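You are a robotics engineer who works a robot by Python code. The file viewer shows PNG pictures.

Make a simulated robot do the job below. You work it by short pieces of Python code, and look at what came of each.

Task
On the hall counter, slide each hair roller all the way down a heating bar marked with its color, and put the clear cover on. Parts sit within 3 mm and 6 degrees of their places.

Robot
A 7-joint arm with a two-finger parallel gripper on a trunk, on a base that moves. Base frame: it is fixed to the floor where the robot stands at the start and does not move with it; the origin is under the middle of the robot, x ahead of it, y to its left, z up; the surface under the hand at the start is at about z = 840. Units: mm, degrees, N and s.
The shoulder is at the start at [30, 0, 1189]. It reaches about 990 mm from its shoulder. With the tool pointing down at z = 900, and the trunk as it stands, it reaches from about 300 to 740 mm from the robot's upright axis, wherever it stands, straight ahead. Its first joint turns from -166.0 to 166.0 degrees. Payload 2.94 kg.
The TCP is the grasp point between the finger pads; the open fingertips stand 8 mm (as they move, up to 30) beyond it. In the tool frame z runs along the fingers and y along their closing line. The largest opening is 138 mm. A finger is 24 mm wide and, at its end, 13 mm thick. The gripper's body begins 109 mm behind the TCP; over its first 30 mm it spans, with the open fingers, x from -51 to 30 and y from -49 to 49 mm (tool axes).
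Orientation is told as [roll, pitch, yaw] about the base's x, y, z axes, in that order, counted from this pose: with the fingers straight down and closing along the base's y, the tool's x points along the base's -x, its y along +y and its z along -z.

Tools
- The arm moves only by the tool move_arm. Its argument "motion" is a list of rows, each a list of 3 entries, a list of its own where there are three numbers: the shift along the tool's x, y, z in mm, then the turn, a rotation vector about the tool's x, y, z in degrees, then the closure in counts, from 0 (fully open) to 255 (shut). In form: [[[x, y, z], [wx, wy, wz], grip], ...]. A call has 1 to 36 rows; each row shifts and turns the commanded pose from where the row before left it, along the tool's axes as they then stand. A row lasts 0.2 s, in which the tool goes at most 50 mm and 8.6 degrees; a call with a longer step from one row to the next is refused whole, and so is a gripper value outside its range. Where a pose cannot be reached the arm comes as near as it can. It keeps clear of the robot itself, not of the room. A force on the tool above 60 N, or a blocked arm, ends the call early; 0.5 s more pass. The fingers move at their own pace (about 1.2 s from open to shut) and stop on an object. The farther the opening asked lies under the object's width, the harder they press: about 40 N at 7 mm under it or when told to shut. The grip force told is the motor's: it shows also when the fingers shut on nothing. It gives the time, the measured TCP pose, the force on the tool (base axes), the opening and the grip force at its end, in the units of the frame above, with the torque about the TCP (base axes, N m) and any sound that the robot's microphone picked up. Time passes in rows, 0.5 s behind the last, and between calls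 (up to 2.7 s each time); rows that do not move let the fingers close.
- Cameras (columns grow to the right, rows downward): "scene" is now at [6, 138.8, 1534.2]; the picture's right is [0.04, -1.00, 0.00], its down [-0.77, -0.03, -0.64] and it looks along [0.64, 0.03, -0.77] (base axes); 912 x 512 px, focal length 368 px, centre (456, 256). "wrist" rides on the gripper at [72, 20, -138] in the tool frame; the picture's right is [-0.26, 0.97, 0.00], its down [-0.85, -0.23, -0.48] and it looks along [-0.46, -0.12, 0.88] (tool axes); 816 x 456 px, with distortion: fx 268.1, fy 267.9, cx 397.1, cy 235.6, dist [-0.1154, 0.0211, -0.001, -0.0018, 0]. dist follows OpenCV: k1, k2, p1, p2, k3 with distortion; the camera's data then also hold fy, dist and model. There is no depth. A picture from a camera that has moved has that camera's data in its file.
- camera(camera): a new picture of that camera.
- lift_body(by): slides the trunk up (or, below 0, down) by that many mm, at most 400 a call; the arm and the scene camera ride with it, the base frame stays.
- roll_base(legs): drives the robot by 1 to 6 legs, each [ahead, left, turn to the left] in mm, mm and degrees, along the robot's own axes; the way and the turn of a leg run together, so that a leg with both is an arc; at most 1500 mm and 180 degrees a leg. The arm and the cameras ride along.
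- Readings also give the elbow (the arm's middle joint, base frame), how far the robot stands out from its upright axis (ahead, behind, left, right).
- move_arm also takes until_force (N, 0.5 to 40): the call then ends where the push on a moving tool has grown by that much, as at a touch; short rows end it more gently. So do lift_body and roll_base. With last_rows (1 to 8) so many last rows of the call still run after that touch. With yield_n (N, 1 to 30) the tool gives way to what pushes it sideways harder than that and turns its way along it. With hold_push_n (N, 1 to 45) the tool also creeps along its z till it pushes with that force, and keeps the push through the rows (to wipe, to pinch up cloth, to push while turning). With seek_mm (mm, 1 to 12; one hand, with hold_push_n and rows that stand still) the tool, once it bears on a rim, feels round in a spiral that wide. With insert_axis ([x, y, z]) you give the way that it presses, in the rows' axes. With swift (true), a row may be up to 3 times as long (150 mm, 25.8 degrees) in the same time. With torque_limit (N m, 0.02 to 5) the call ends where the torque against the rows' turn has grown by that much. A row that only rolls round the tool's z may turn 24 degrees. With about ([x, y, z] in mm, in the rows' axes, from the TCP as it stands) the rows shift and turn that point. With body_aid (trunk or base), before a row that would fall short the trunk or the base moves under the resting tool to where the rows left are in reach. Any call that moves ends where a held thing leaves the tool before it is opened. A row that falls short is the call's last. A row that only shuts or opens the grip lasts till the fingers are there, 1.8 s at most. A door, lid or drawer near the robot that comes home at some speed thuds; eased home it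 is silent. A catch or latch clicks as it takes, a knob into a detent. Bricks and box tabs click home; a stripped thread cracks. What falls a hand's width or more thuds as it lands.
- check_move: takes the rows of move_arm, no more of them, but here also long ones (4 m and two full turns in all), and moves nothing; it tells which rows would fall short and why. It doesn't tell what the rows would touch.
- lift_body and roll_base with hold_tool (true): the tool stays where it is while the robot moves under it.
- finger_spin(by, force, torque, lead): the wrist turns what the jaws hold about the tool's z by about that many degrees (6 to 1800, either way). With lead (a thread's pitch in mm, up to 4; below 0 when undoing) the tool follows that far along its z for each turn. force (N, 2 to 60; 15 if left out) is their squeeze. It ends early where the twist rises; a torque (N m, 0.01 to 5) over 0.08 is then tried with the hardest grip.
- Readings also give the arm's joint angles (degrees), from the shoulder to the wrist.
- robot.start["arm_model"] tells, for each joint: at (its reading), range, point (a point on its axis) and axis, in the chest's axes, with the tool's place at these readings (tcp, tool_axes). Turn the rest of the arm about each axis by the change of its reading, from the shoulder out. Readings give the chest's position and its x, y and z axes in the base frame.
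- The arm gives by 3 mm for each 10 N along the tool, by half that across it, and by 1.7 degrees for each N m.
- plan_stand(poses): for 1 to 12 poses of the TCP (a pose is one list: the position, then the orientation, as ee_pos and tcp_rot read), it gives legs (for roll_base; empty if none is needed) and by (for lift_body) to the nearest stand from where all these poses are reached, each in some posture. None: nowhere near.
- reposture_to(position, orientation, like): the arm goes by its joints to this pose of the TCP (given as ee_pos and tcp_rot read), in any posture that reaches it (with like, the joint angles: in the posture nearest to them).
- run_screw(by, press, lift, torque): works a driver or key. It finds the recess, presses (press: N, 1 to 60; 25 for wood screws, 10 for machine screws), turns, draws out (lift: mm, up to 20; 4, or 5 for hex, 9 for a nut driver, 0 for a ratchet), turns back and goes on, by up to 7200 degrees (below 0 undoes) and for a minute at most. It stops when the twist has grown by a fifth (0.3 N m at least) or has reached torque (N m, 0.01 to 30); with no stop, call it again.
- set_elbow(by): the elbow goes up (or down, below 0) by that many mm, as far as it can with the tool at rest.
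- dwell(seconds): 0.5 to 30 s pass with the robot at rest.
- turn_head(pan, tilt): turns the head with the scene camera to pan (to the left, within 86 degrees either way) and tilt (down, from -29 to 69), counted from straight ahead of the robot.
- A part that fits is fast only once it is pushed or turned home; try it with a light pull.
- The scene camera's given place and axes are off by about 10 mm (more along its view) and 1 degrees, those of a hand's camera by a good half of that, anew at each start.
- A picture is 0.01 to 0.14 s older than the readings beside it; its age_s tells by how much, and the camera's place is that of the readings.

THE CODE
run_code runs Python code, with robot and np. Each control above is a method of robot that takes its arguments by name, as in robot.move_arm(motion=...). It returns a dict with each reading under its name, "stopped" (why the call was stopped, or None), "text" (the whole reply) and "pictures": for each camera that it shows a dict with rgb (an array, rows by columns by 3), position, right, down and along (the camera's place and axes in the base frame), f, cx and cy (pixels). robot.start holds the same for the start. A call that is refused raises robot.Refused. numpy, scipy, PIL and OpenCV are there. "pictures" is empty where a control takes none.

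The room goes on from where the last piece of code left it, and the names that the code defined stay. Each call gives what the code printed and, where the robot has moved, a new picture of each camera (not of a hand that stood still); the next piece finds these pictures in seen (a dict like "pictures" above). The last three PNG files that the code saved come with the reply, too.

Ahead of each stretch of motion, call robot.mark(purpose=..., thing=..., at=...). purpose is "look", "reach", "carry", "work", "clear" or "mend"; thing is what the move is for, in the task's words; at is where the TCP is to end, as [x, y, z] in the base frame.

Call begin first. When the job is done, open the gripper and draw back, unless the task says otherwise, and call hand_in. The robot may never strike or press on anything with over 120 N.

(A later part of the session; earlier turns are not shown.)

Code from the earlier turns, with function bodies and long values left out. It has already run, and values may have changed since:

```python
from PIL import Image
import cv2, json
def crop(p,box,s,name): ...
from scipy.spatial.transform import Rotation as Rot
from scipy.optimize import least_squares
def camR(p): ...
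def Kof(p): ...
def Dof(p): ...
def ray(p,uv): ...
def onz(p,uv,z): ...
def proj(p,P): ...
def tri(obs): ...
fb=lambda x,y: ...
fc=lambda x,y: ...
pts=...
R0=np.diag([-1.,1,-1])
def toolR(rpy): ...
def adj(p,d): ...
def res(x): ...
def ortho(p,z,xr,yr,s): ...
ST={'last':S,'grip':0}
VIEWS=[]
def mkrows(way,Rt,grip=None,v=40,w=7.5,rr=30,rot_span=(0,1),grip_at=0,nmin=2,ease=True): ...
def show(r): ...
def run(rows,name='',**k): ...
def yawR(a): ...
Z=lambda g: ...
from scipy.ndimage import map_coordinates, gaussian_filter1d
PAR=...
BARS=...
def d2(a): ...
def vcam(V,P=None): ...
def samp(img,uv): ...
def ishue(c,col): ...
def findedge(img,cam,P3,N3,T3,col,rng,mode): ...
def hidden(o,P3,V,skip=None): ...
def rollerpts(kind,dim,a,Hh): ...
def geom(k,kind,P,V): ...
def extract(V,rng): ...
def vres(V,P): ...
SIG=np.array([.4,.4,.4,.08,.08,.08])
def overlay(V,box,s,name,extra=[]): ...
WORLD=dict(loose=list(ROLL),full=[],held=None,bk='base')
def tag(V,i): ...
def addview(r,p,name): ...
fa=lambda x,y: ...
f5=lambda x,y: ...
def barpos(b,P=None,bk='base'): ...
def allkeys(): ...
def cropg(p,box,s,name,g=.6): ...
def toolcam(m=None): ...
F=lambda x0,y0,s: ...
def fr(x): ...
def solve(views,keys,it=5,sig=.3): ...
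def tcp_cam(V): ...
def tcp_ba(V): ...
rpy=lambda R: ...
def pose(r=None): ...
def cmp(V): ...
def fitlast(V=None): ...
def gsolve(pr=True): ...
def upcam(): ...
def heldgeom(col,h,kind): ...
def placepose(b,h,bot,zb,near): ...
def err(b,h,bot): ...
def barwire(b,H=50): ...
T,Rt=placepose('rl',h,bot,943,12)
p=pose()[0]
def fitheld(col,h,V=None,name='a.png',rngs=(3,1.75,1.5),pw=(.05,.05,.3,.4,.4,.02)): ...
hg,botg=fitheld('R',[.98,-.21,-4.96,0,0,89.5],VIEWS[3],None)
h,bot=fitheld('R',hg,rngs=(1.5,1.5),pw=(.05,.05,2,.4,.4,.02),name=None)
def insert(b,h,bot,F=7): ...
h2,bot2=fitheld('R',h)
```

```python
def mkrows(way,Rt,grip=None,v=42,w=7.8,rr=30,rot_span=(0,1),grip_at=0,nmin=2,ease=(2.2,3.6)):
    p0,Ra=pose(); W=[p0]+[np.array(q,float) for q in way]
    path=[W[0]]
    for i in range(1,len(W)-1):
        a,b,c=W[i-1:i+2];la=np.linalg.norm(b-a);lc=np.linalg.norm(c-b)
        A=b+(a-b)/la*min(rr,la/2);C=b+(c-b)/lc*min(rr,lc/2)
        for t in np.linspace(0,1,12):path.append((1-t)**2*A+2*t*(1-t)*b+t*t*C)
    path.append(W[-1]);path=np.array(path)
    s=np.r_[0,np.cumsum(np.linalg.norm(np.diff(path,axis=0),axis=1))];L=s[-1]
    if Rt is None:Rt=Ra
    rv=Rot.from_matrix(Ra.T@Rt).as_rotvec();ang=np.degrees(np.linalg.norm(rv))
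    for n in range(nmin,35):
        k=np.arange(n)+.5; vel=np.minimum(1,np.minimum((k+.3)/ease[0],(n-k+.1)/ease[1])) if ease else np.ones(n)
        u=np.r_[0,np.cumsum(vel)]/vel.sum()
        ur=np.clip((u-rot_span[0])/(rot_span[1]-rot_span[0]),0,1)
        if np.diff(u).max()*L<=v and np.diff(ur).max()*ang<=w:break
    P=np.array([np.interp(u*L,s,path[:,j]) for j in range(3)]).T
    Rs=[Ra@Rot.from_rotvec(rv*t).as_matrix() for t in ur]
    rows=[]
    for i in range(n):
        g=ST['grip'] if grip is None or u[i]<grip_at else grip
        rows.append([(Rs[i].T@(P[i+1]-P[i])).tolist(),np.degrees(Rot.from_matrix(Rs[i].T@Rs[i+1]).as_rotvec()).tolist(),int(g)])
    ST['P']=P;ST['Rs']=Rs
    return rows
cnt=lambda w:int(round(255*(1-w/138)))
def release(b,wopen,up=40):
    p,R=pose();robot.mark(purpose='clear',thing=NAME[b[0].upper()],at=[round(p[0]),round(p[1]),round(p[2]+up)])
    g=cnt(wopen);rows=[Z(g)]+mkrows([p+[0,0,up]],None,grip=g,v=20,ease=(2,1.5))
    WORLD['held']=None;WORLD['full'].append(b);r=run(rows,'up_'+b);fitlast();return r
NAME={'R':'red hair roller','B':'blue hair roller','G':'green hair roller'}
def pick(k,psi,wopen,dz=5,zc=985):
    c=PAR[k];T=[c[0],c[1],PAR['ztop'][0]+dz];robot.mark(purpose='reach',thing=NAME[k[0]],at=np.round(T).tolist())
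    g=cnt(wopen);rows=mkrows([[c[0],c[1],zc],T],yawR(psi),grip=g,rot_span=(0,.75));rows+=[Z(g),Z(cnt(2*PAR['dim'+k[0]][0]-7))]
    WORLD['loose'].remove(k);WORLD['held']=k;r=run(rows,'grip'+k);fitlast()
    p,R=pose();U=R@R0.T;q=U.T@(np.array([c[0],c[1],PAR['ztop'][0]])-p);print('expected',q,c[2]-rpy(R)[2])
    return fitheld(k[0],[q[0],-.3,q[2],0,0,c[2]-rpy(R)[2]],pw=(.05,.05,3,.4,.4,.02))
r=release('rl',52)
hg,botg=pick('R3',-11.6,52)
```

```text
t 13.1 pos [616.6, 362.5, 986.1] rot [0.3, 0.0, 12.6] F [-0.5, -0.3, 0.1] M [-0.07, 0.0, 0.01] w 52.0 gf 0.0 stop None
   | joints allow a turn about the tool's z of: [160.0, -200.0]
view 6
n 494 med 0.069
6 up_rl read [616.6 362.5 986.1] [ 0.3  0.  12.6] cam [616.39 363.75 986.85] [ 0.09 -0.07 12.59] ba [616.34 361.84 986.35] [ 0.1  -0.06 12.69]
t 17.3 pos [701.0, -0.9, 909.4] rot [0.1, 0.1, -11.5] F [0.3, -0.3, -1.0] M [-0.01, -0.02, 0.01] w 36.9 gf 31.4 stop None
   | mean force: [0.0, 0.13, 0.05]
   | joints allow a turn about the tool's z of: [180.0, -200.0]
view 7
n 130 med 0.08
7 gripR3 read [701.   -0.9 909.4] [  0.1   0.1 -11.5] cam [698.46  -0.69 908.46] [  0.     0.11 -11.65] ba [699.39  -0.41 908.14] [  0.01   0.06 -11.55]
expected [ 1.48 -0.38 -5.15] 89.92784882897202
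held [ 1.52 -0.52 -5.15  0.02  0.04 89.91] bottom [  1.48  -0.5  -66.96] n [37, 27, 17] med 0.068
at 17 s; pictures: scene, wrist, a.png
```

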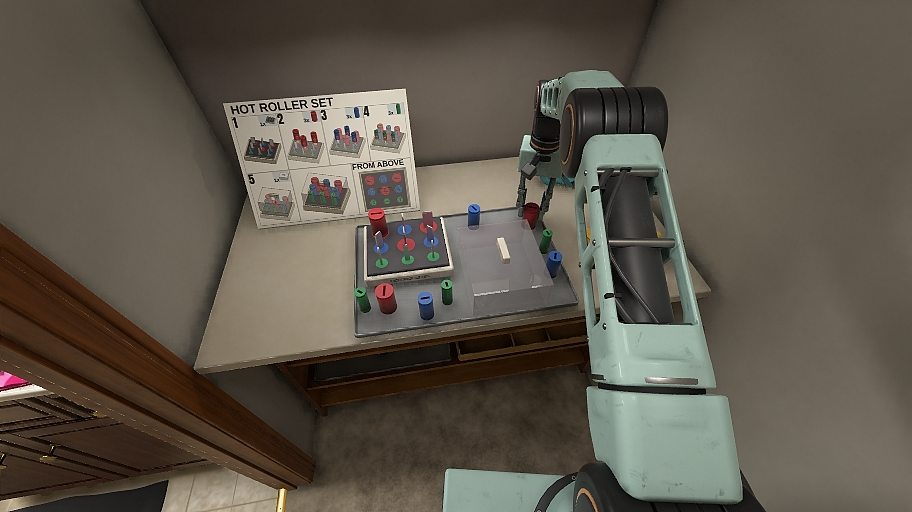

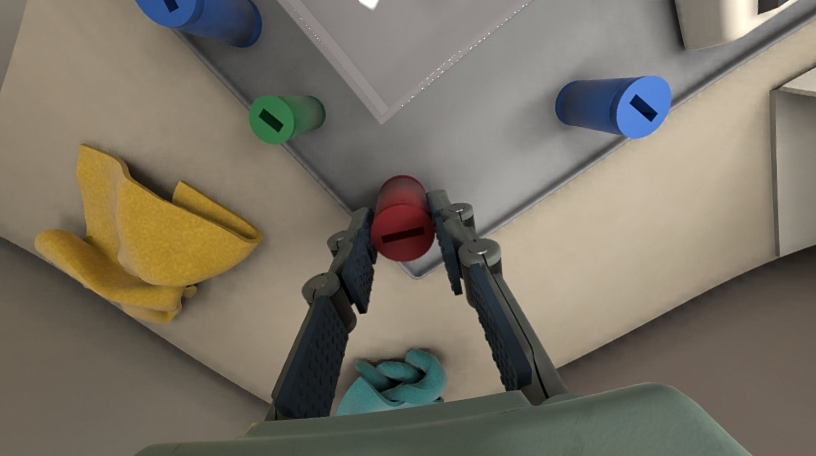

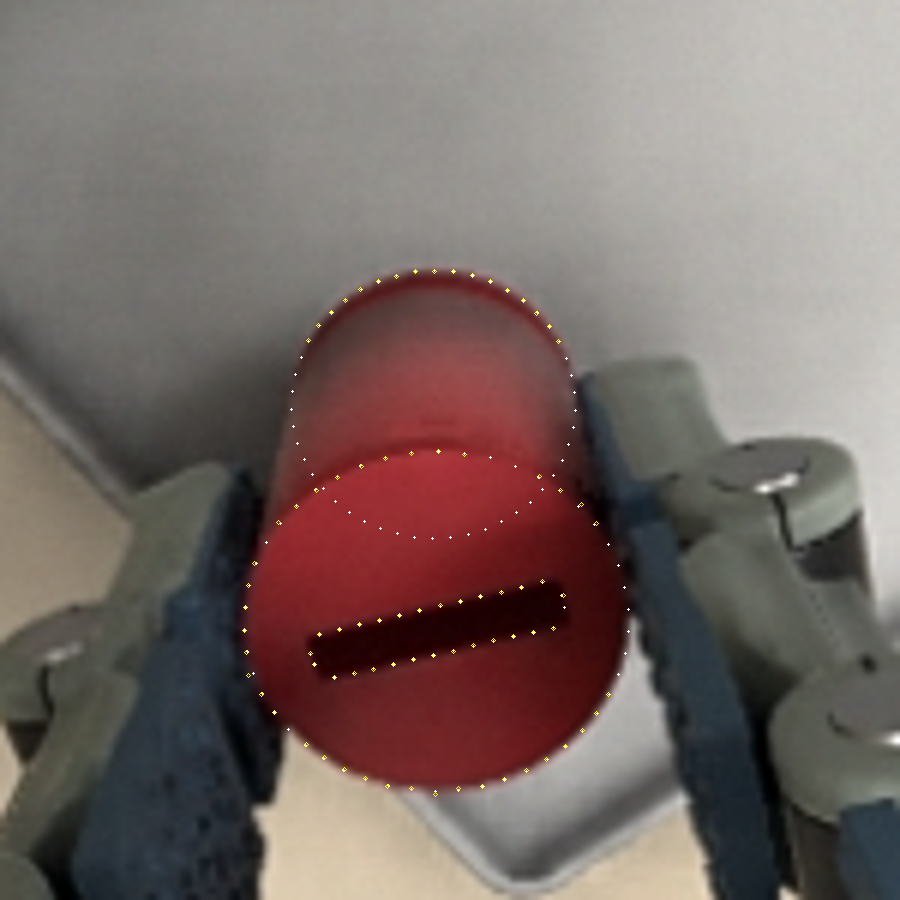

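```python
SIG[:]=[.7,.7,.7,.07,.07,.07]
def carry(b,hg,botg,near,zc=1026,span=(.2,.9)):
    col=b[0].upper();T,Rt=placepose(b,hg,botg,PAR['zd'][0]+59,near);print(T,rpy(Rt));p=pose()[0]
    robot.mark(purpose='carry',thing=NAME[col],at=T.round().tolist())
    r=run(mkrows([[p[0],p[1],zc+2],[T[0],T[1],zc],T],Rt,rr=45,rot_span=span),'hov_'+b);fitlast()
    gsolve();cmp(VIEWS[-1])
    h,bot=fitheld(col,hg,rngs=(1.5,1.5),pw=(.05,.05,3,.4,.4,.02));err(b,h,bot);return h,bot
h,bot=carry('rr',hg,botg,13)
```

```text
[ 640.22  250.42 1007.23] [-0.02 -0.04 12.89]
t 20.2 pos [645.7, 246.7, 1023.4] rot [-0.2, -0.4, 12.6] F [0.9, -5.1, 22.3] M [-0.12, 0.0, 0.04] w 36.9 gf 31.5 stop None
   | joints allow a turn about the tool's z of: [180.0, -200.0]
view 8
n 530 med 0.062
8 hov_rr read [ 645.7  246.7 1023.4] [-0.2 -0.4 12.6] cam [ 642.5   246.06 1022.08] [-0.25 -0.55 12.65] ba [ 643.6   245.92 1022.22] [-0.19 -0.53 12.7 ]
{'mount': array([-1.87,  0.43,  7.44,  0.36, -0.52, -0.42]), 'ztop': array([902.81]), 'zbot': array([840.94]), 'zd': array([881.06]), 'mid': array([-1.99]), 'bias': array([-0.01,  0.1 ,  0.07]), 'base': array([581.81, 296.77,  12.77,  47.99,  58.06]), 'R1': array([433.59, 317.68,   6.38]), 'R2': array([687.26,  74.97,  87.95]), 'R3': array([700.31,  -0.83,  78.23]), 'B1': array([420.33, 232.63, 104.39]), 'B2': array([689.66, 141.18,  36.65]), 'B3': array([545.05, -40.16, -10.1 ]), 'G1': array([428.04, 366.3 ,  62.95]), 'G2': array([456.52, 191.81,  17.97]), 'G3': array([614.7 , -30.77,  21.41]), 'dimR': array([18.48, 25.09,  5.06, 20.49]), 'dimB': array([15.01, 18.03,  5.03, 16.98]), 'dimG': array([11.49, 12.07,  5.  , 13.48])}
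8 hov_rr read [ 645.7  246.7 1023.4] [-0.2 -0.4 12.6] cam [ 642.5   246.06 1022.08] [-0.25 -0.55 12.65] ba [ 643.44  246.21 1022.27] [-0.2  -0.53 12.67]
held [ 1.73 -0.38 -5.15 -0.08  0.13 89.91] bottom [  1.59  -0.47 -67.02] n [1, 0, 2] med 0.011
bottom err along/across bar -5.58 -3.15 top -5.27 -2.72 height over deck 74.21 angle -0.19
at 20 s; pictures: scene, wrist, a.png
```

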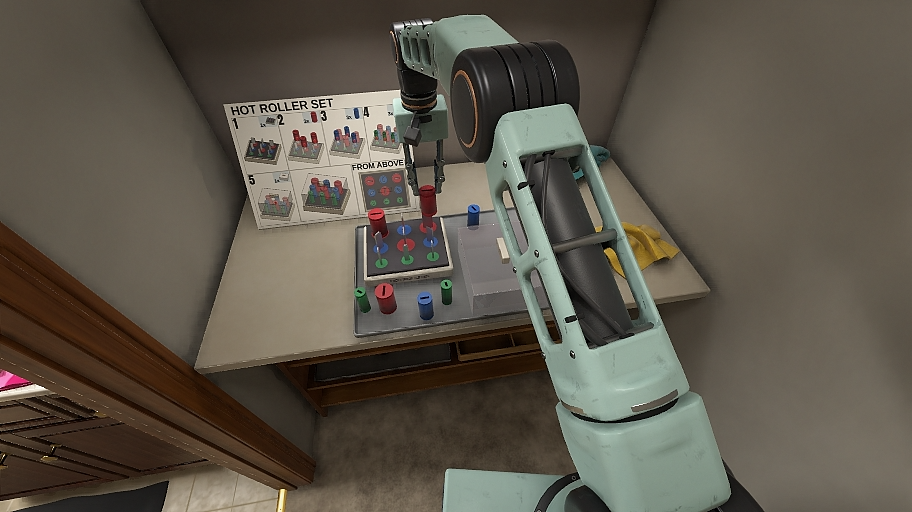

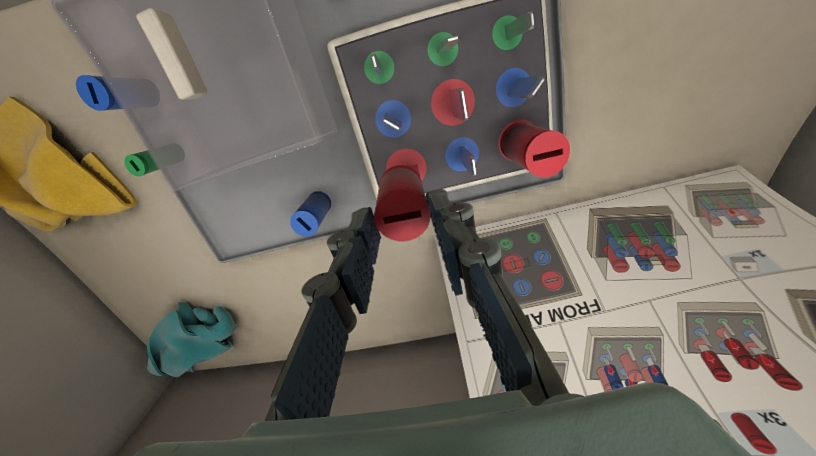

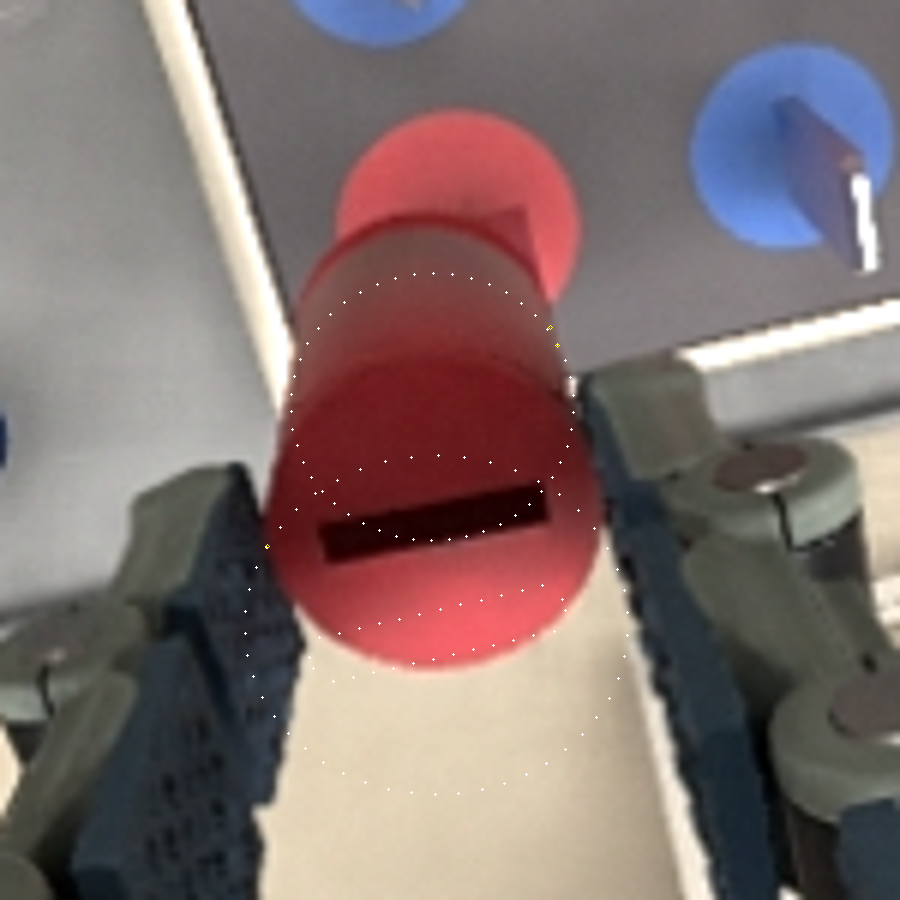

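```python
print(ST['last']['text'])
cam=upcam();G=F(330,130,6)
for z in(-20,-24,-28,-32):
    e=onz(cam,[G(322,543),G(547,502)],z);print(z,e.mean(0),np.linalg.norm(e[0]-e[1]),np.degrees(np.arctan2(*(e[1]-e[0])[1::-1])))
e=onz(cam,[G(322,543),G(547,502)],-27)
h,bot=fitheld('R',[*e.mean(0),0,0,87],rngs=(4,3,2,1.5,1.5),pw=(.02,.02,.02,.1,.1,.02));err('rr',h,bot)
crop(seen['scene'],(380,140,480,260),8,'b.png');cropg(VIEWS[-1]['p'],(330,130,490,290),7,'c.png')
```

```text
clock: 20.2
ee_pos: [645.7, 246.7, 1023.4]
tcp_rot: [-0.2, -0.4, 12.6]
wrist_force: [0.9, -5.1, 22.3]
moment: [-0.12, 0.0, 0.04]
grip_width: 36.9
grasp_force: 31.5
joint angles: [-21.2, 56.1, 1.9, 50.7, -1.9, 72.8, 10.2]
elbow: [326.5, 115.9, 1360.5]
joints allow a turn about the tool's z of: [180.0, -200.0]
trunk travel left (down, up): [-410.0, 44.0]
robot x, y, heading: [-2.5, -0.8, -0.0]
stands out: [697.0, 283.0, 300.0, 283.0]
chest position: [-2.4, -1.2, 1189.7]
chest axes: [[1.0, -0.0002, 0.0023], [0.0002, 1.0, 0.0015], [-0.0023, -0.0015, 1.0]]
head pan, tilt: [2.5, 50.5]
-20 [ -3.35   0.74 -20.  ] 23.650865488452048 86.51494811686715
-24 [ -1.62   0.31 -24.  ] 24.273843845941602 86.51494811686712
-28 [  0.1   -0.12 -28.  ] 24.89682220343116 86.51494811686713
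-32 [  1.83  -0.55 -32.  ] 25.519800560920714 86.51494811686713
held [  0.59  -0.22 -28.91  -0.6    1.51  86.86] bottom [ -1.05  -0.87 -90.75] n [37, 28, 18] med 0.08
bottom err along/across bar -6.06 -0.73 top -5.19 -1.8 height over deck 50.46 angle -3.24
at 20 s; pictures: a.png, b.png, c.png
```

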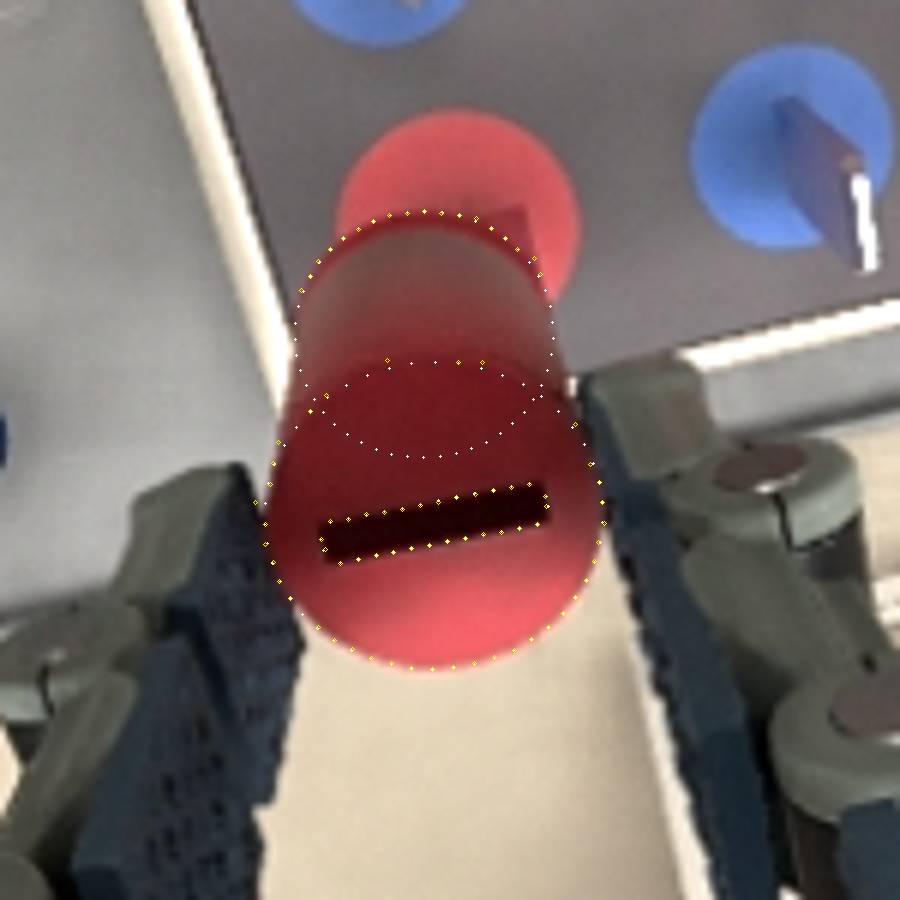

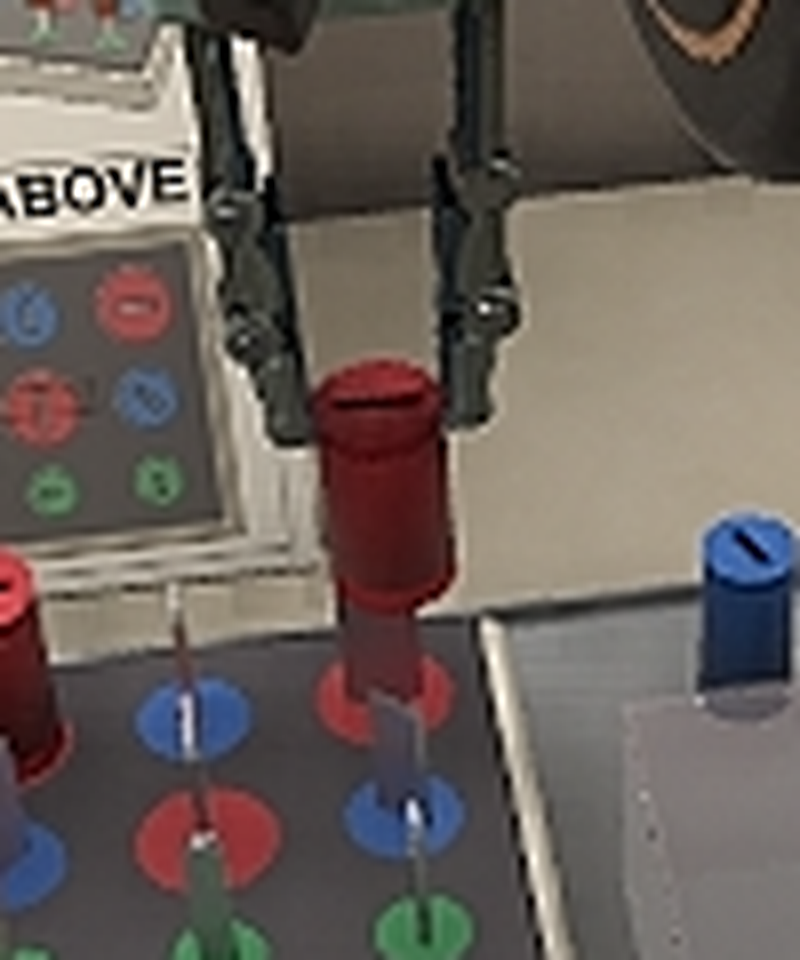

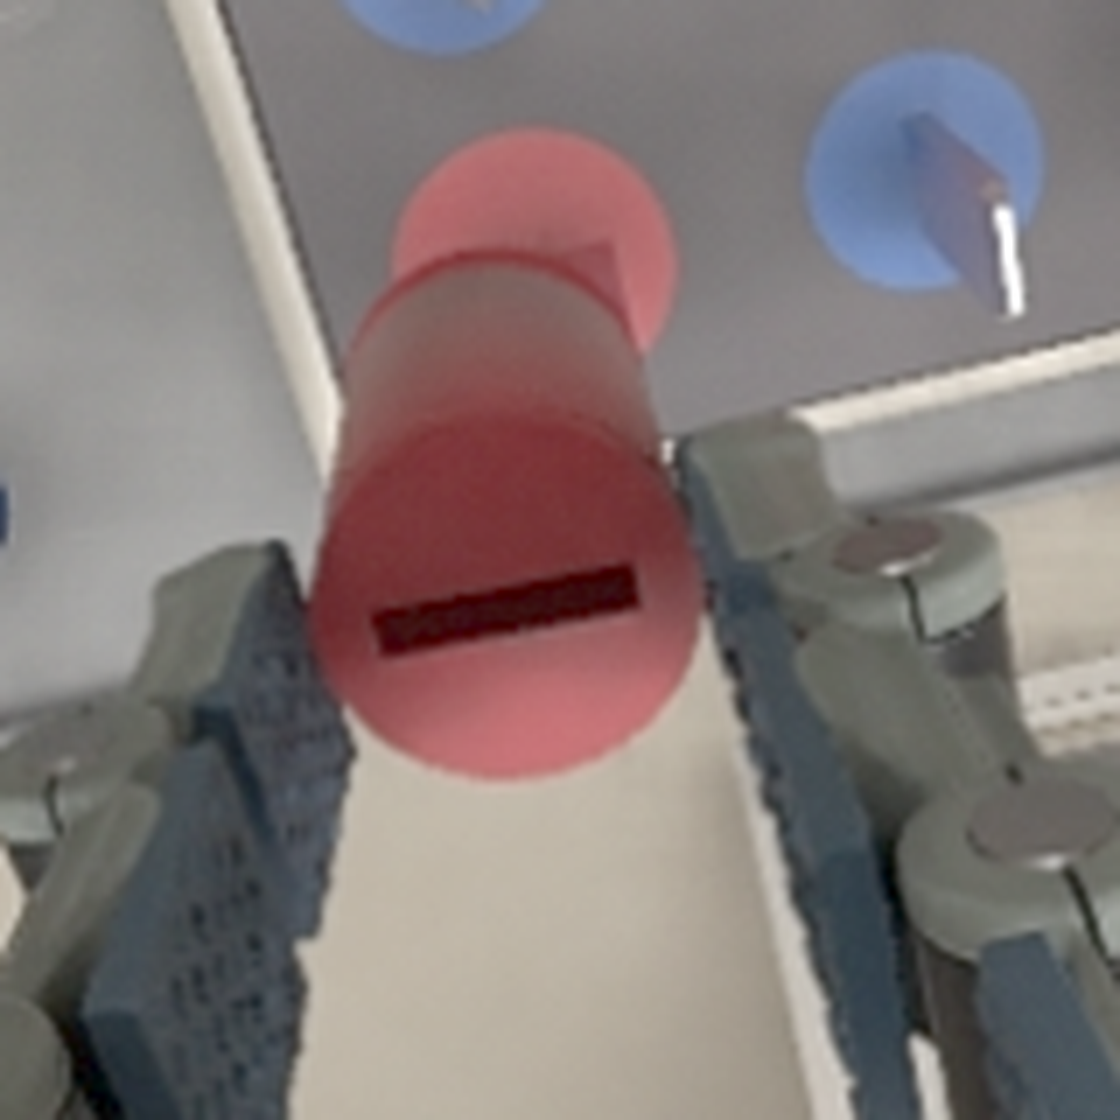

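```python
robot.mark(purpose='mend',thing='red hair roller',at=[642,248,1012])
r=run([Z(193),Z(193),Z(193)],'ease');fitlast()
def refit(col,h0,zs):
    import io,contextlib
    cam=upcam();img=VIEWS[-1]['p']['rgb'].astype(float);best=None
    for z in zs:
        for x_ in np.arange(-4,4.1,.5):
            hh=np.array([h0[0]+x_,h0[1],z,h0[3],h0[4],h0[5]]);P,N,T=heldgeom(col,hh,'slot')
            sc=(samp(img,proj(cam,P-N*1.2))-samp(img,proj(cam,P+N*1.2))).sum(1).mean()
            P,N,T=heldgeom(col,hh,'top');sc+=2*np.linalg.norm(samp(img,proj(cam,P-N*.7))-samp(img,proj(cam,P+N*.7)),axis=1).mean()
            if best is None or sc>best[0]:best=(sc,hh)
    return fitheld(col,best[1],rngs=(3,2,2,1.5,1.5),pw=(.02,.02,.02,.1,.1,.02))
h,bot=refit('R',h,np.arange(-31,-3,1.));err('rr',h,bot)
```

```text
t 21.8 pos [646.4, 248.5, 1024.0] rot [-0.2, -0.4, 12.7] F [0.5, -0.1, 0.2] M [0.02, 0.02, 0.06] w 36.9 gf 16.4 stop None
   | mean force: [-0.01, -0.06, -0.12]
   | joints allow a turn about the tool's z of: [180.0, -200.0]
view 9
n 529 med 0.062
9 ease read [ 646.4  248.5 1024. ] [-0.2 -0.4 12.7] cam [ 644.81  248.08 1022.79] [-0.26 -0.55 12.59] ba [ 645.16  248.56 1022.42] [-0.21 -0.55 12.71]
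held [  0.46  -0.15 -28.65  -0.62   1.51  86.87] bottom [ -1.17  -0.82 -90.5 ] n [39, 28, 18] med 0.091
bottom err along/across bar -4.11 -2.84 top -3.22 -3.88 height over deck 50.86 angle -3.19
at 22 s; pictures: scene, wrist, a.png
```

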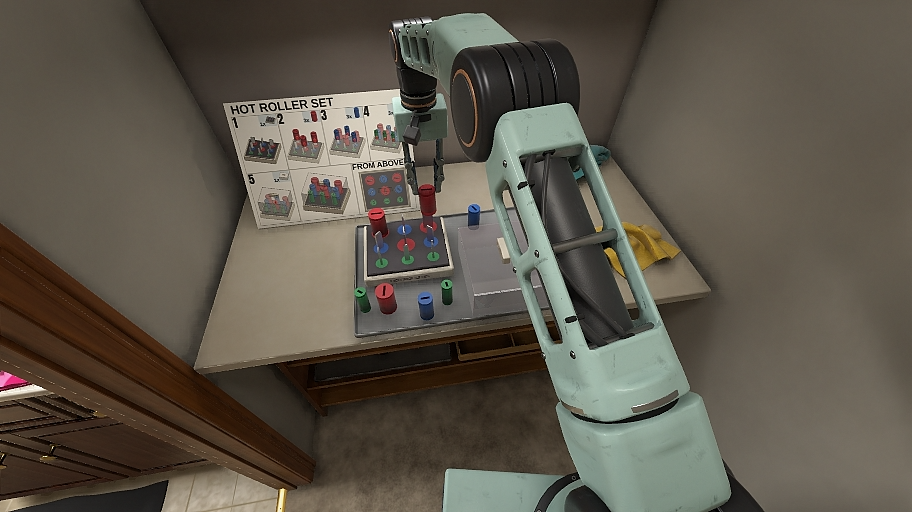

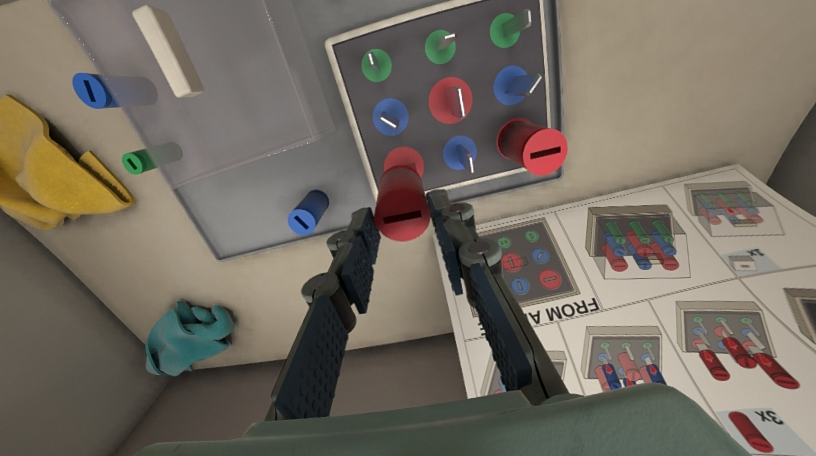

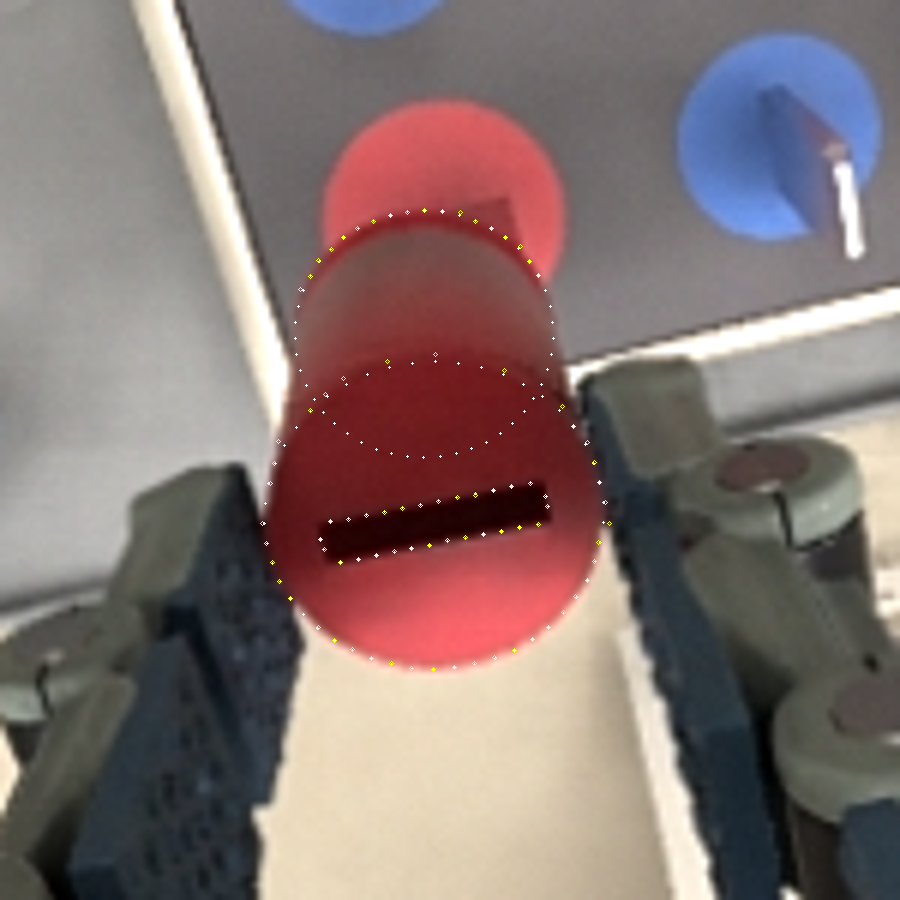

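```python
T,Rt=placepose('rr',h,bot,PAR['zd'][0]+53.5,13);print(T,rpy(Rt));p=pose()[0]
robot.mark(purpose='mend',thing='red hair roller',at=T.round().tolist())
r=run(mkrows([p+[0,0,2.5],T],Rt,v=2.5,w=1.5,rr=2,rot_span=(.2,1),ease=False),'align');fitlast()
h,bot=fitheld('R',h,rngs=(1.5,1.5),pw=(.05,.05,1,.4,.4,.02));err('rr',h,bot)
```

```text
[ 640.32  250.26 1025.06] [ 0.62 -1.51 15.89]
t 22.7 pos [639.0, 250.5, 1021.3] rot [0.3, -1.6, 15.7] F [1.3, -3.0, 17.4] M [-0.16, -0.06, -0.02] w 36.9 gf 17.5 stop None
   | joints allow a turn about the tool's z of: [180.0, -200.0]
view 10
n 518 med 0.062
10 align read [ 639.   250.5 1021.3] [ 0.3 -1.6 15.7] cam [ 638.43  250.06 1021.22] [ 0.33 -1.73 15.8 ] ba [ 637.64  249.7  1020.83] [ 0.23 -1.61 15.75]
held [  0.33  -0.12 -27.18  -0.76  -2.52  86.84] bottom [  3.06  -0.94 -88.99] n [34, 28, 3] med 0.098
bottom err along/across bar -0.48 -1.65 top -0.14 2.84 height over deck 50.9 angle -0.18
at 23 s; pictures: scene, wrist, a.png
```

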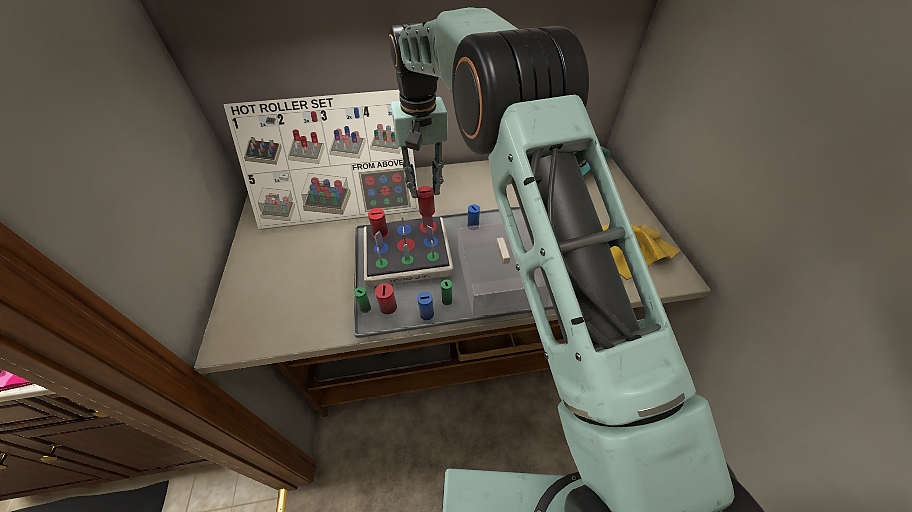

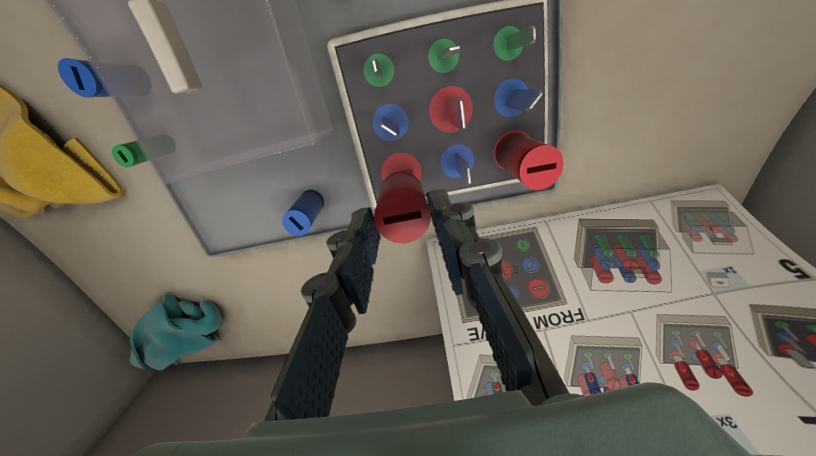

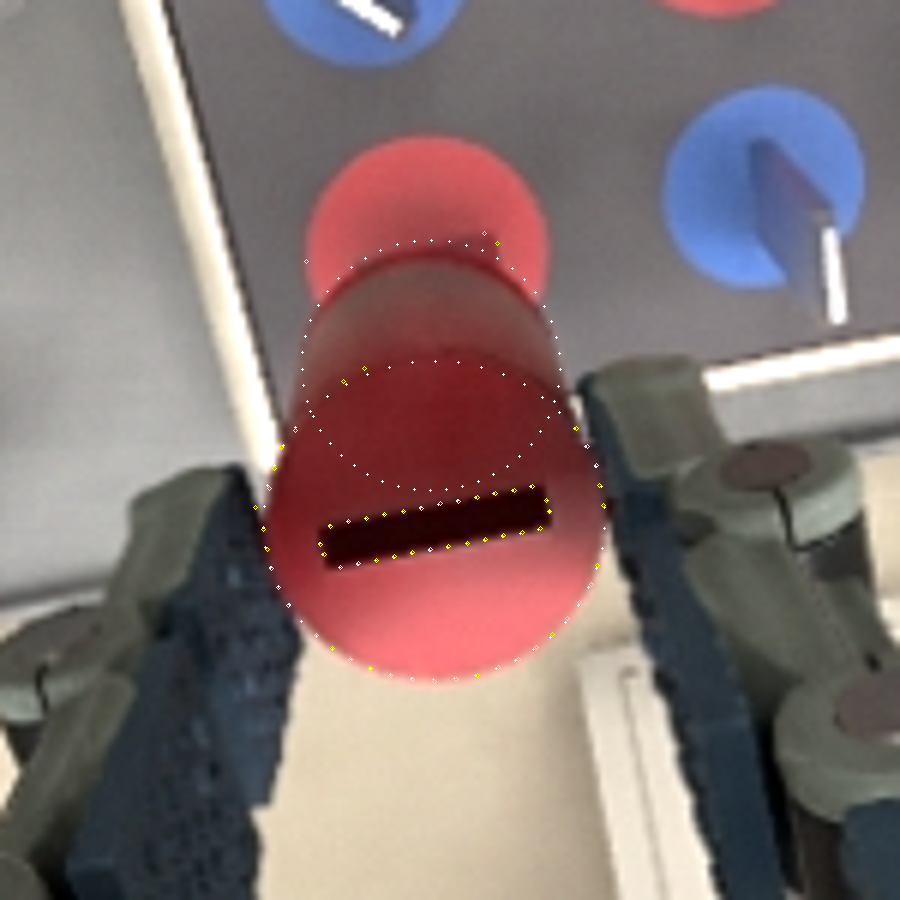

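```python
for V in VIEWS[8:]:print(V['r']['text'],'\n')
print(ST['P'])
hh=h.copy();hh[4]=-5
h,bot=fitheld('R',hh,rngs=(3,2,2,1.5,1.5),pw=(.02,.02,.02,.1,.1,.02),name=None);err('rr',h,bot)
def look(name='look',t=.5):
    r=robot.dwell(seconds=t);ST['last']=r;show(r);addview(r,robot.camera(camera='wrist')['pictures']['wrist'],name);fitlast();return r
r=look();print(r['text'])
h,bot=fitheld('R',h,rngs=(3,2,2,1.5,1.5),pw=(.02,.02,.02,.1,.1,.02));err('rr',h,bot)
```

```text
clock: 20.2
ee_pos: [645.7, 246.7, 1023.4]
tcp_rot: [-0.2, -0.4, 12.6]
wrist_force: [0.9, -5.1, 22.3]
moment: [-0.12, 0.0, 0.04]
grip_width: 36.9
grasp_force: 31.5
joint angles: [-21.2, 56.1, 1.9, 50.7, -1.9, 72.8, 10.2]
elbow: [326.5, 115.9, 1360.5]
joints allow a turn about the tool's z of: [180.0, -200.0]
trunk travel left (down, up): [-410.0, 44.0]
robot x, y, heading: [-2.5, -0.8, -0.0]
stands out: [697.0, 283.0, 300.0, 283.0]
chest position: [-2.4, -1.2, 1189.7]
chest axes: [[1.0, -0.0002, 0.0023], [0.0002, 1.0, 0.0015], [-0.0023, -0.0015, 1.0]]
head pan, tilt: [2.5, 50.5] 

clock: 21.8
ee_pos: [646.4, 248.5, 1024.0]
tcp_rot: [-0.2, -0.4, 12.7]
wrist_force: [0.5, -0.1, 0.2]
mean force: [-0.01, -0.06, -0.12]
moment: [0.02, 0.02, 0.06]
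grip_width: 36.9
grasp_force: 16.4
joint angles: [-21.3, 56.0, 1.9, 50.7, -1.9, 72.9, 10.2]
elbow: [325.3, 116.9, 1365.3]
joints allow a turn about the tool's z of: [180.0, -200.0]
trunk travel left (down, up): [-409.0, 45.0]
robot x, y, heading: [-2.5, -0.7, -0.0]
stands out: [699.0, 283.0, 302.0, 283.0]
chest position: [-0.5, -0.0, 1189.6]
chest axes: [[1.0, 0.0, 0.0], [0.0, 1.0, 0.0], [0.0, 0.0, 1.0]]
head pan, tilt: [2.5, 50.5] 

clock: 22.7
ee_pos: [639.0, 250.5, 1021.3]
tcp_rot: [0.3, -1.6, 15.7]
wrist_force: [1.3, -3.0, 17.4]
moment: [-0.16, -0.06, -0.02]
grip_width: 36.9
grasp_force: 17.5
joint angles: [-21.1, 53.8, 2.7, 55.3, -2.2, 69.3, 7.6]
elbow: [318.4, 113.4, 1372.3]
joints allow a turn about the tool's z of: [180.0, -200.0]
trunk travel left (down, up): [-409.0, 45.0]
robot x, y, heading: [-2.5, -0.7, -0.0]
stands out: [689.0, 283.0, 303.0, 283.0]
chest position: [-2.1, -0.5, 1188.8]
chest axes: [[1.0, 0.0, 0.0018], [0.0, 1.0, 0.001], [-0.0018, -0.001, 1.0]]
head pan, tilt: [2.5, 50.5] 

[[ 645.16  248.56 1022.42]
 [ 644.7   248.72 1024.61]
 [ 642.54  249.48 1025.  ]
 [ 640.32  250.26 1025.06]]
held [  0.58  -0.16 -27.75  -1.43  -3.22  86.64] bottom [  4.05  -1.7  -89.5 ] n [30, 28, 16] med 0.076
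bottom err along/across bar -1.18 -2.7 top -0.16 2.58 height over deck 50.41 angle -0.38
t 23.2 pos [638.9, 250.7, 1021.2] rot [0.4, -1.6, 15.8] F [0.4, -3.0, 16.4] M [-0.1, -0.04, 0.01] w 36.9 gf 16.9 stop None
   | mean force: [-0.06, -3.17, 16.63]
n 519 med 0.065
11 look read [ 638.9  250.7 1021.2] [ 0.4 -1.6 15.8] cam [ 638.31  250.2  1021.2 ] [ 0.43 -1.66 15.83] ba [ 637.54  249.87 1020.88] [ 0.36 -1.58 15.86]
clock: 23.2
ee_pos: [638.9, 250.7, 1021.2]
tcp_rot: [0.4, -1.6, 15.8]
wrist_force: [0.4, -3.0, 16.4]
mean force: [-0.06, -3.17, 16.63]
moment: [-0.1, -0.04, 0.01]
grip_width: 36.9
grasp_force: 16.9
joint angles: [-21.0, 53.9, 2.8, 55.2, -2.2, 69.4, 7.5]
elbow: [320.3, 115.4, 1375.5]
trunk travel left (down, up): [-409.0, 45.0]
robot x, y, heading: [-2.5, -0.7, -0.0]
stands out: [689.0, 283.0, 303.0, 283.0]
chest position: [-2.0, -0.5, 1188.8]
chest axes: [[1.0, 0.0, 0.0018], [0.0, 1.0, 0.001], [-0.0018, -0.001, 1.0]]
head pan, tilt: [2.5, 50.5]
held [  0.58  -0.18 -27.74  -1.46  -3.26  86.6 ] bottom [  4.1   -1.75 -89.49] n [32, 28, 15] med 0.075
bottom err along/across bar -0.83 -2.62 top 0.07 2.66 height over deck 50.47 angle -0.31
at 23 s; pictures: scene, wrist, a.png
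```

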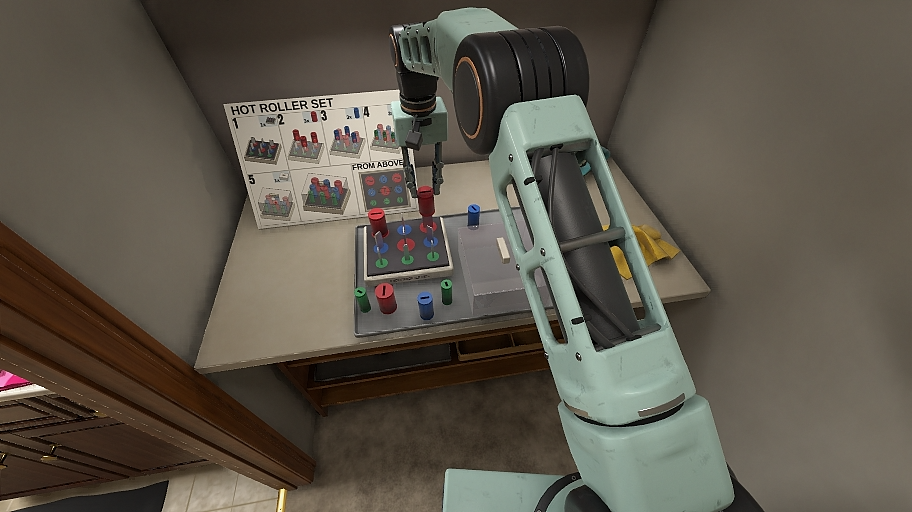

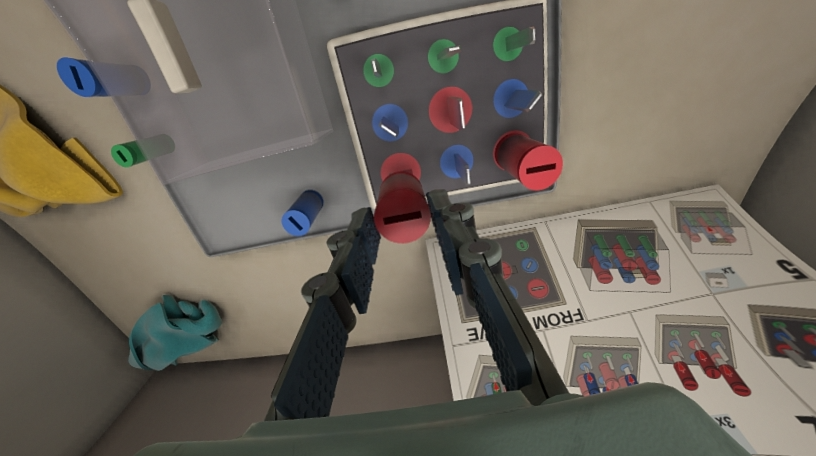

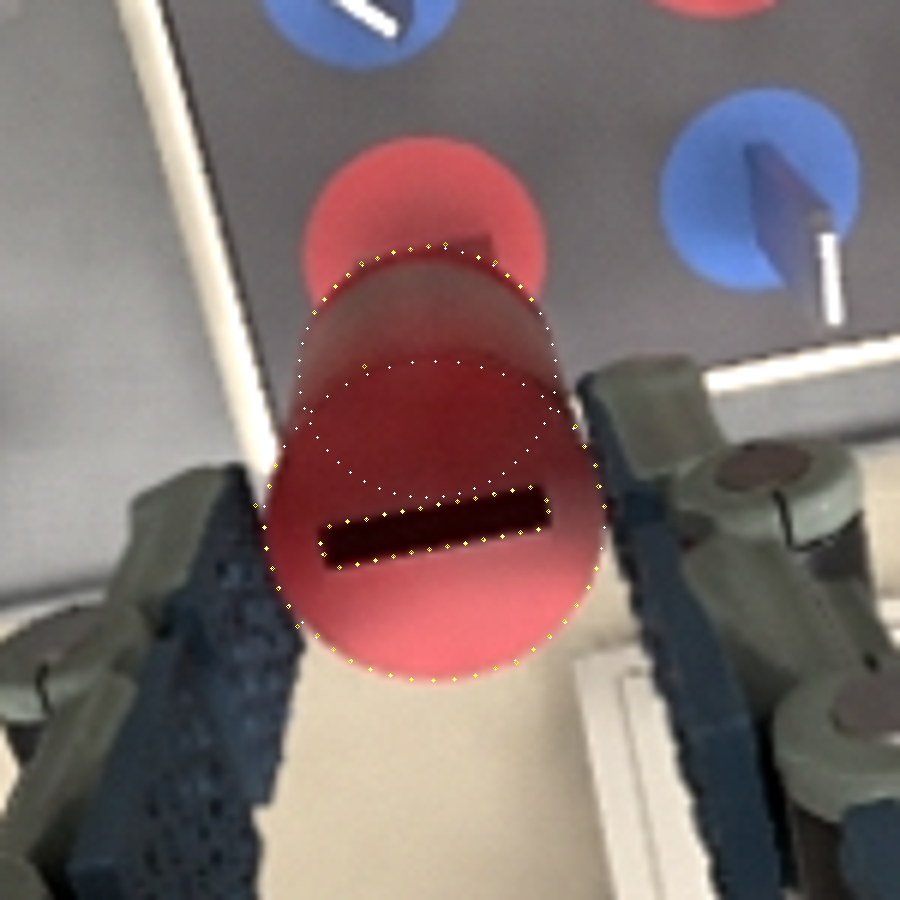

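```python
pa,Ra=tcp_ba(VIEWS[-1])
def pose(r=None):return ST.get('cmd') or tcp_ba(VIEWS[-1])
T,Rt=placepose('rr',h,bot,PAR['zd'][0]+56,16);print(T,rpy(Rt))
ST['cmd']=(np.array([635.4,252.1,1009.9]),toolR([.81,-1.0,16.07]))
rows=mkrows([pa,pa+[0,0,4]],Ra,v=5,rr=1,ease=False)
ST['cmd']=(pa+[0,0,4],Ra)
rows+=mkrows([T],Rt,v=2.5,w=2,ease=False);ST['cmd']=None
robot.mark(purpose='mend',thing='red hair roller',at=T.round().tolist())
r=run(rows,'align2');fitlast()
h,bot=fitheld('R',h,rngs=(2,2,1.5,1.5),pw=(.05,.05,1,.2,.2,.02));err('rr',h,bot)
```

```text
[ 642.55  250.53 1026.65] [ 1.46  3.26 16.21]
t 24.9 pos [646.0, 250.7, 1028.4] rot [1.6, 3.0, 15.9] F [-0.4, 0.2, -0.2] M [0.0, -0.03, 0.01] w 36.9 gf 17.6 stop None
   | joints allow a turn about the tool's z of: [180.0, -190.0]
view 12
n 524 med 0.062
12 align2 read [ 646.   250.7 1028.4] [ 1.6  3.  15.9] cam [ 643.61  249.65 1027.45] [ 1.42  3.02 15.97] ba [ 643.71  249.9  1027.4 ] [ 1.44  3.01 15.95]
held [  0.56  -0.19 -27.67  -1.36  -3.22  86.54] bottom [  4.04  -1.66 -89.43] n [37, 28, 16] med 0.085
bottom err along/across bar -0.77 -1.32 top -0.87 -1.1 height over deck 56.81 angle -0.27
at 25 s; pictures: scene, wrist, a.png
```

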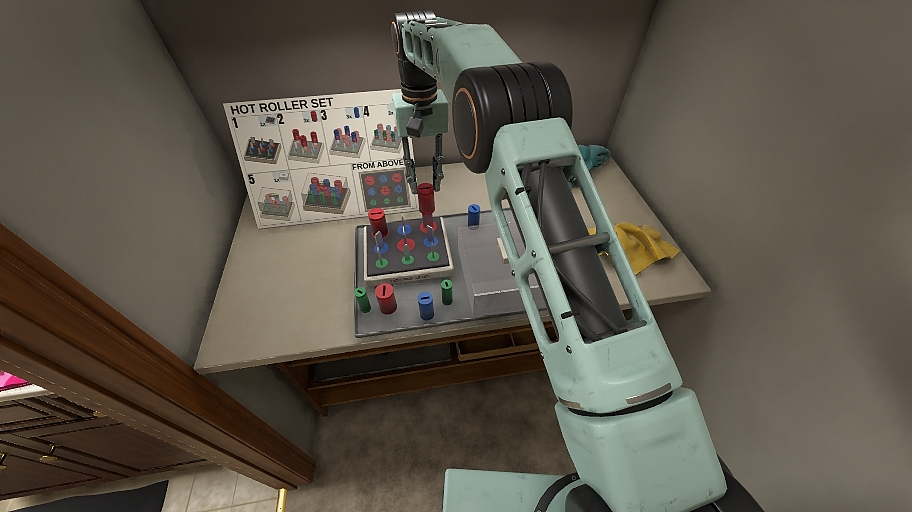

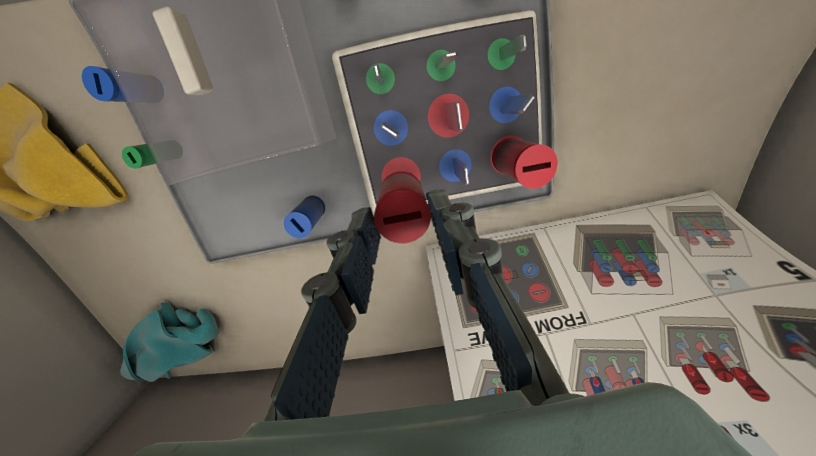

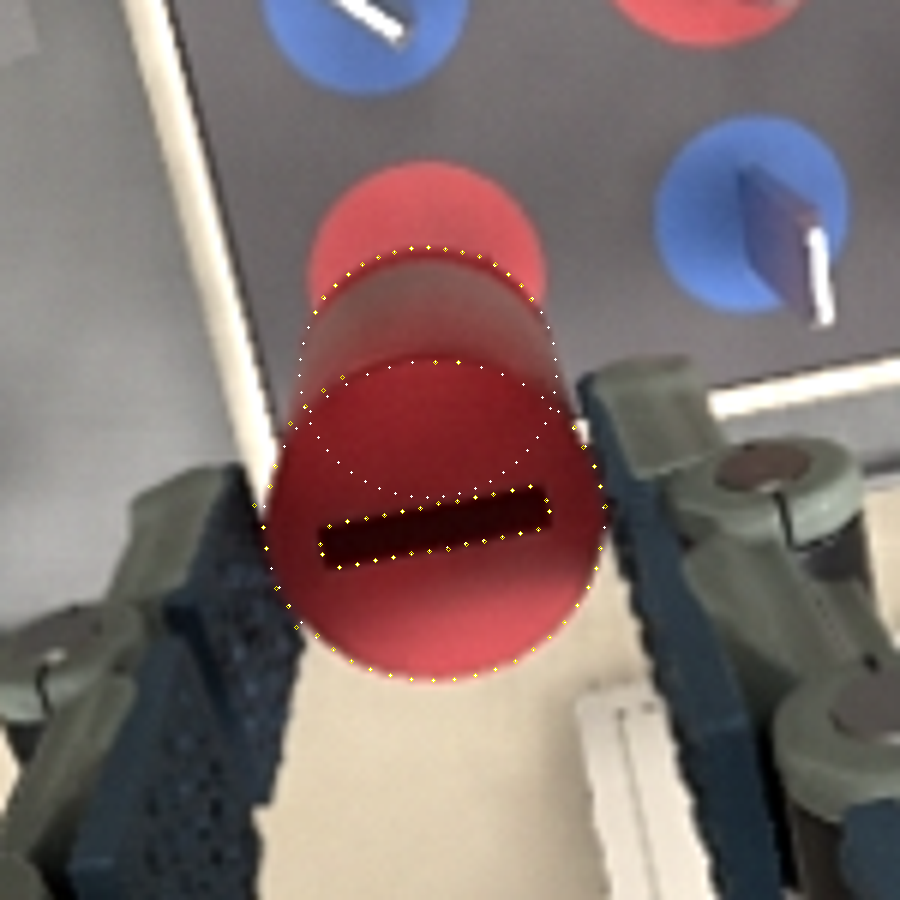

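```python
def insert(b,h,bot,F=6):
    near=rpy(pose()[1])[2];zd=PAR['zd'][0]
    T1,Rt=placepose(b,h,bot,zd+54,near);T2,_=placepose(b,h,bot,zd-1.5,near)
    robot.mark(purpose='work',thing=NAME[b[0].upper()],at=T2.round().tolist())
    rows=mkrows([T1],Rt,v=5,nmin=1,ease=False);ST['cmd']=(T1,Rt);rows+=mkrows([T2],Rt,v=5,ease=False);ST['cmd']=None
    r=run(rows,'in_'+b,until_force=F);fitlast()
    h2,bot2=fitheld(b[0].upper(),h,rngs=(2,1.5,1.5),pw=(.05,.05,1,.3,.3,.02));err(b,h2,bot2);return r
r=insert('rr',h,bot,5)
```

```text
t 27.8 pos [644.5, 251.9, 970.8] rot [1.1, 3.5, 16.4] F [-1.4, 0.1, 3.7] M [0.03, 0.07, 0.0] w 36.9 gf 16.6 stop None
   | joints allow a turn about the tool's z of: [180.0, -190.0]
view 13
n 435 med 0.057
13 in_rr read [644.5 251.9 970.8] [ 1.1  3.5 16.4] cam [643.46 250.98 971.4 ] [ 1.1   3.5  16.32] ba [643.18 250.98 970.99] [ 1.07  3.53 16.43]
held [  0.52  -0.15 -27.55  -1.43  -3.11  86.48] bottom [  3.87  -1.69 -89.31] n [39, 28, 16] med 0.112
bottom err along/across bar -0.28 -0.12 top 0.14 -0.55 height over deck 0.53 angle 0.15
at 28 s; pictures: scene, wrist, a.png
```

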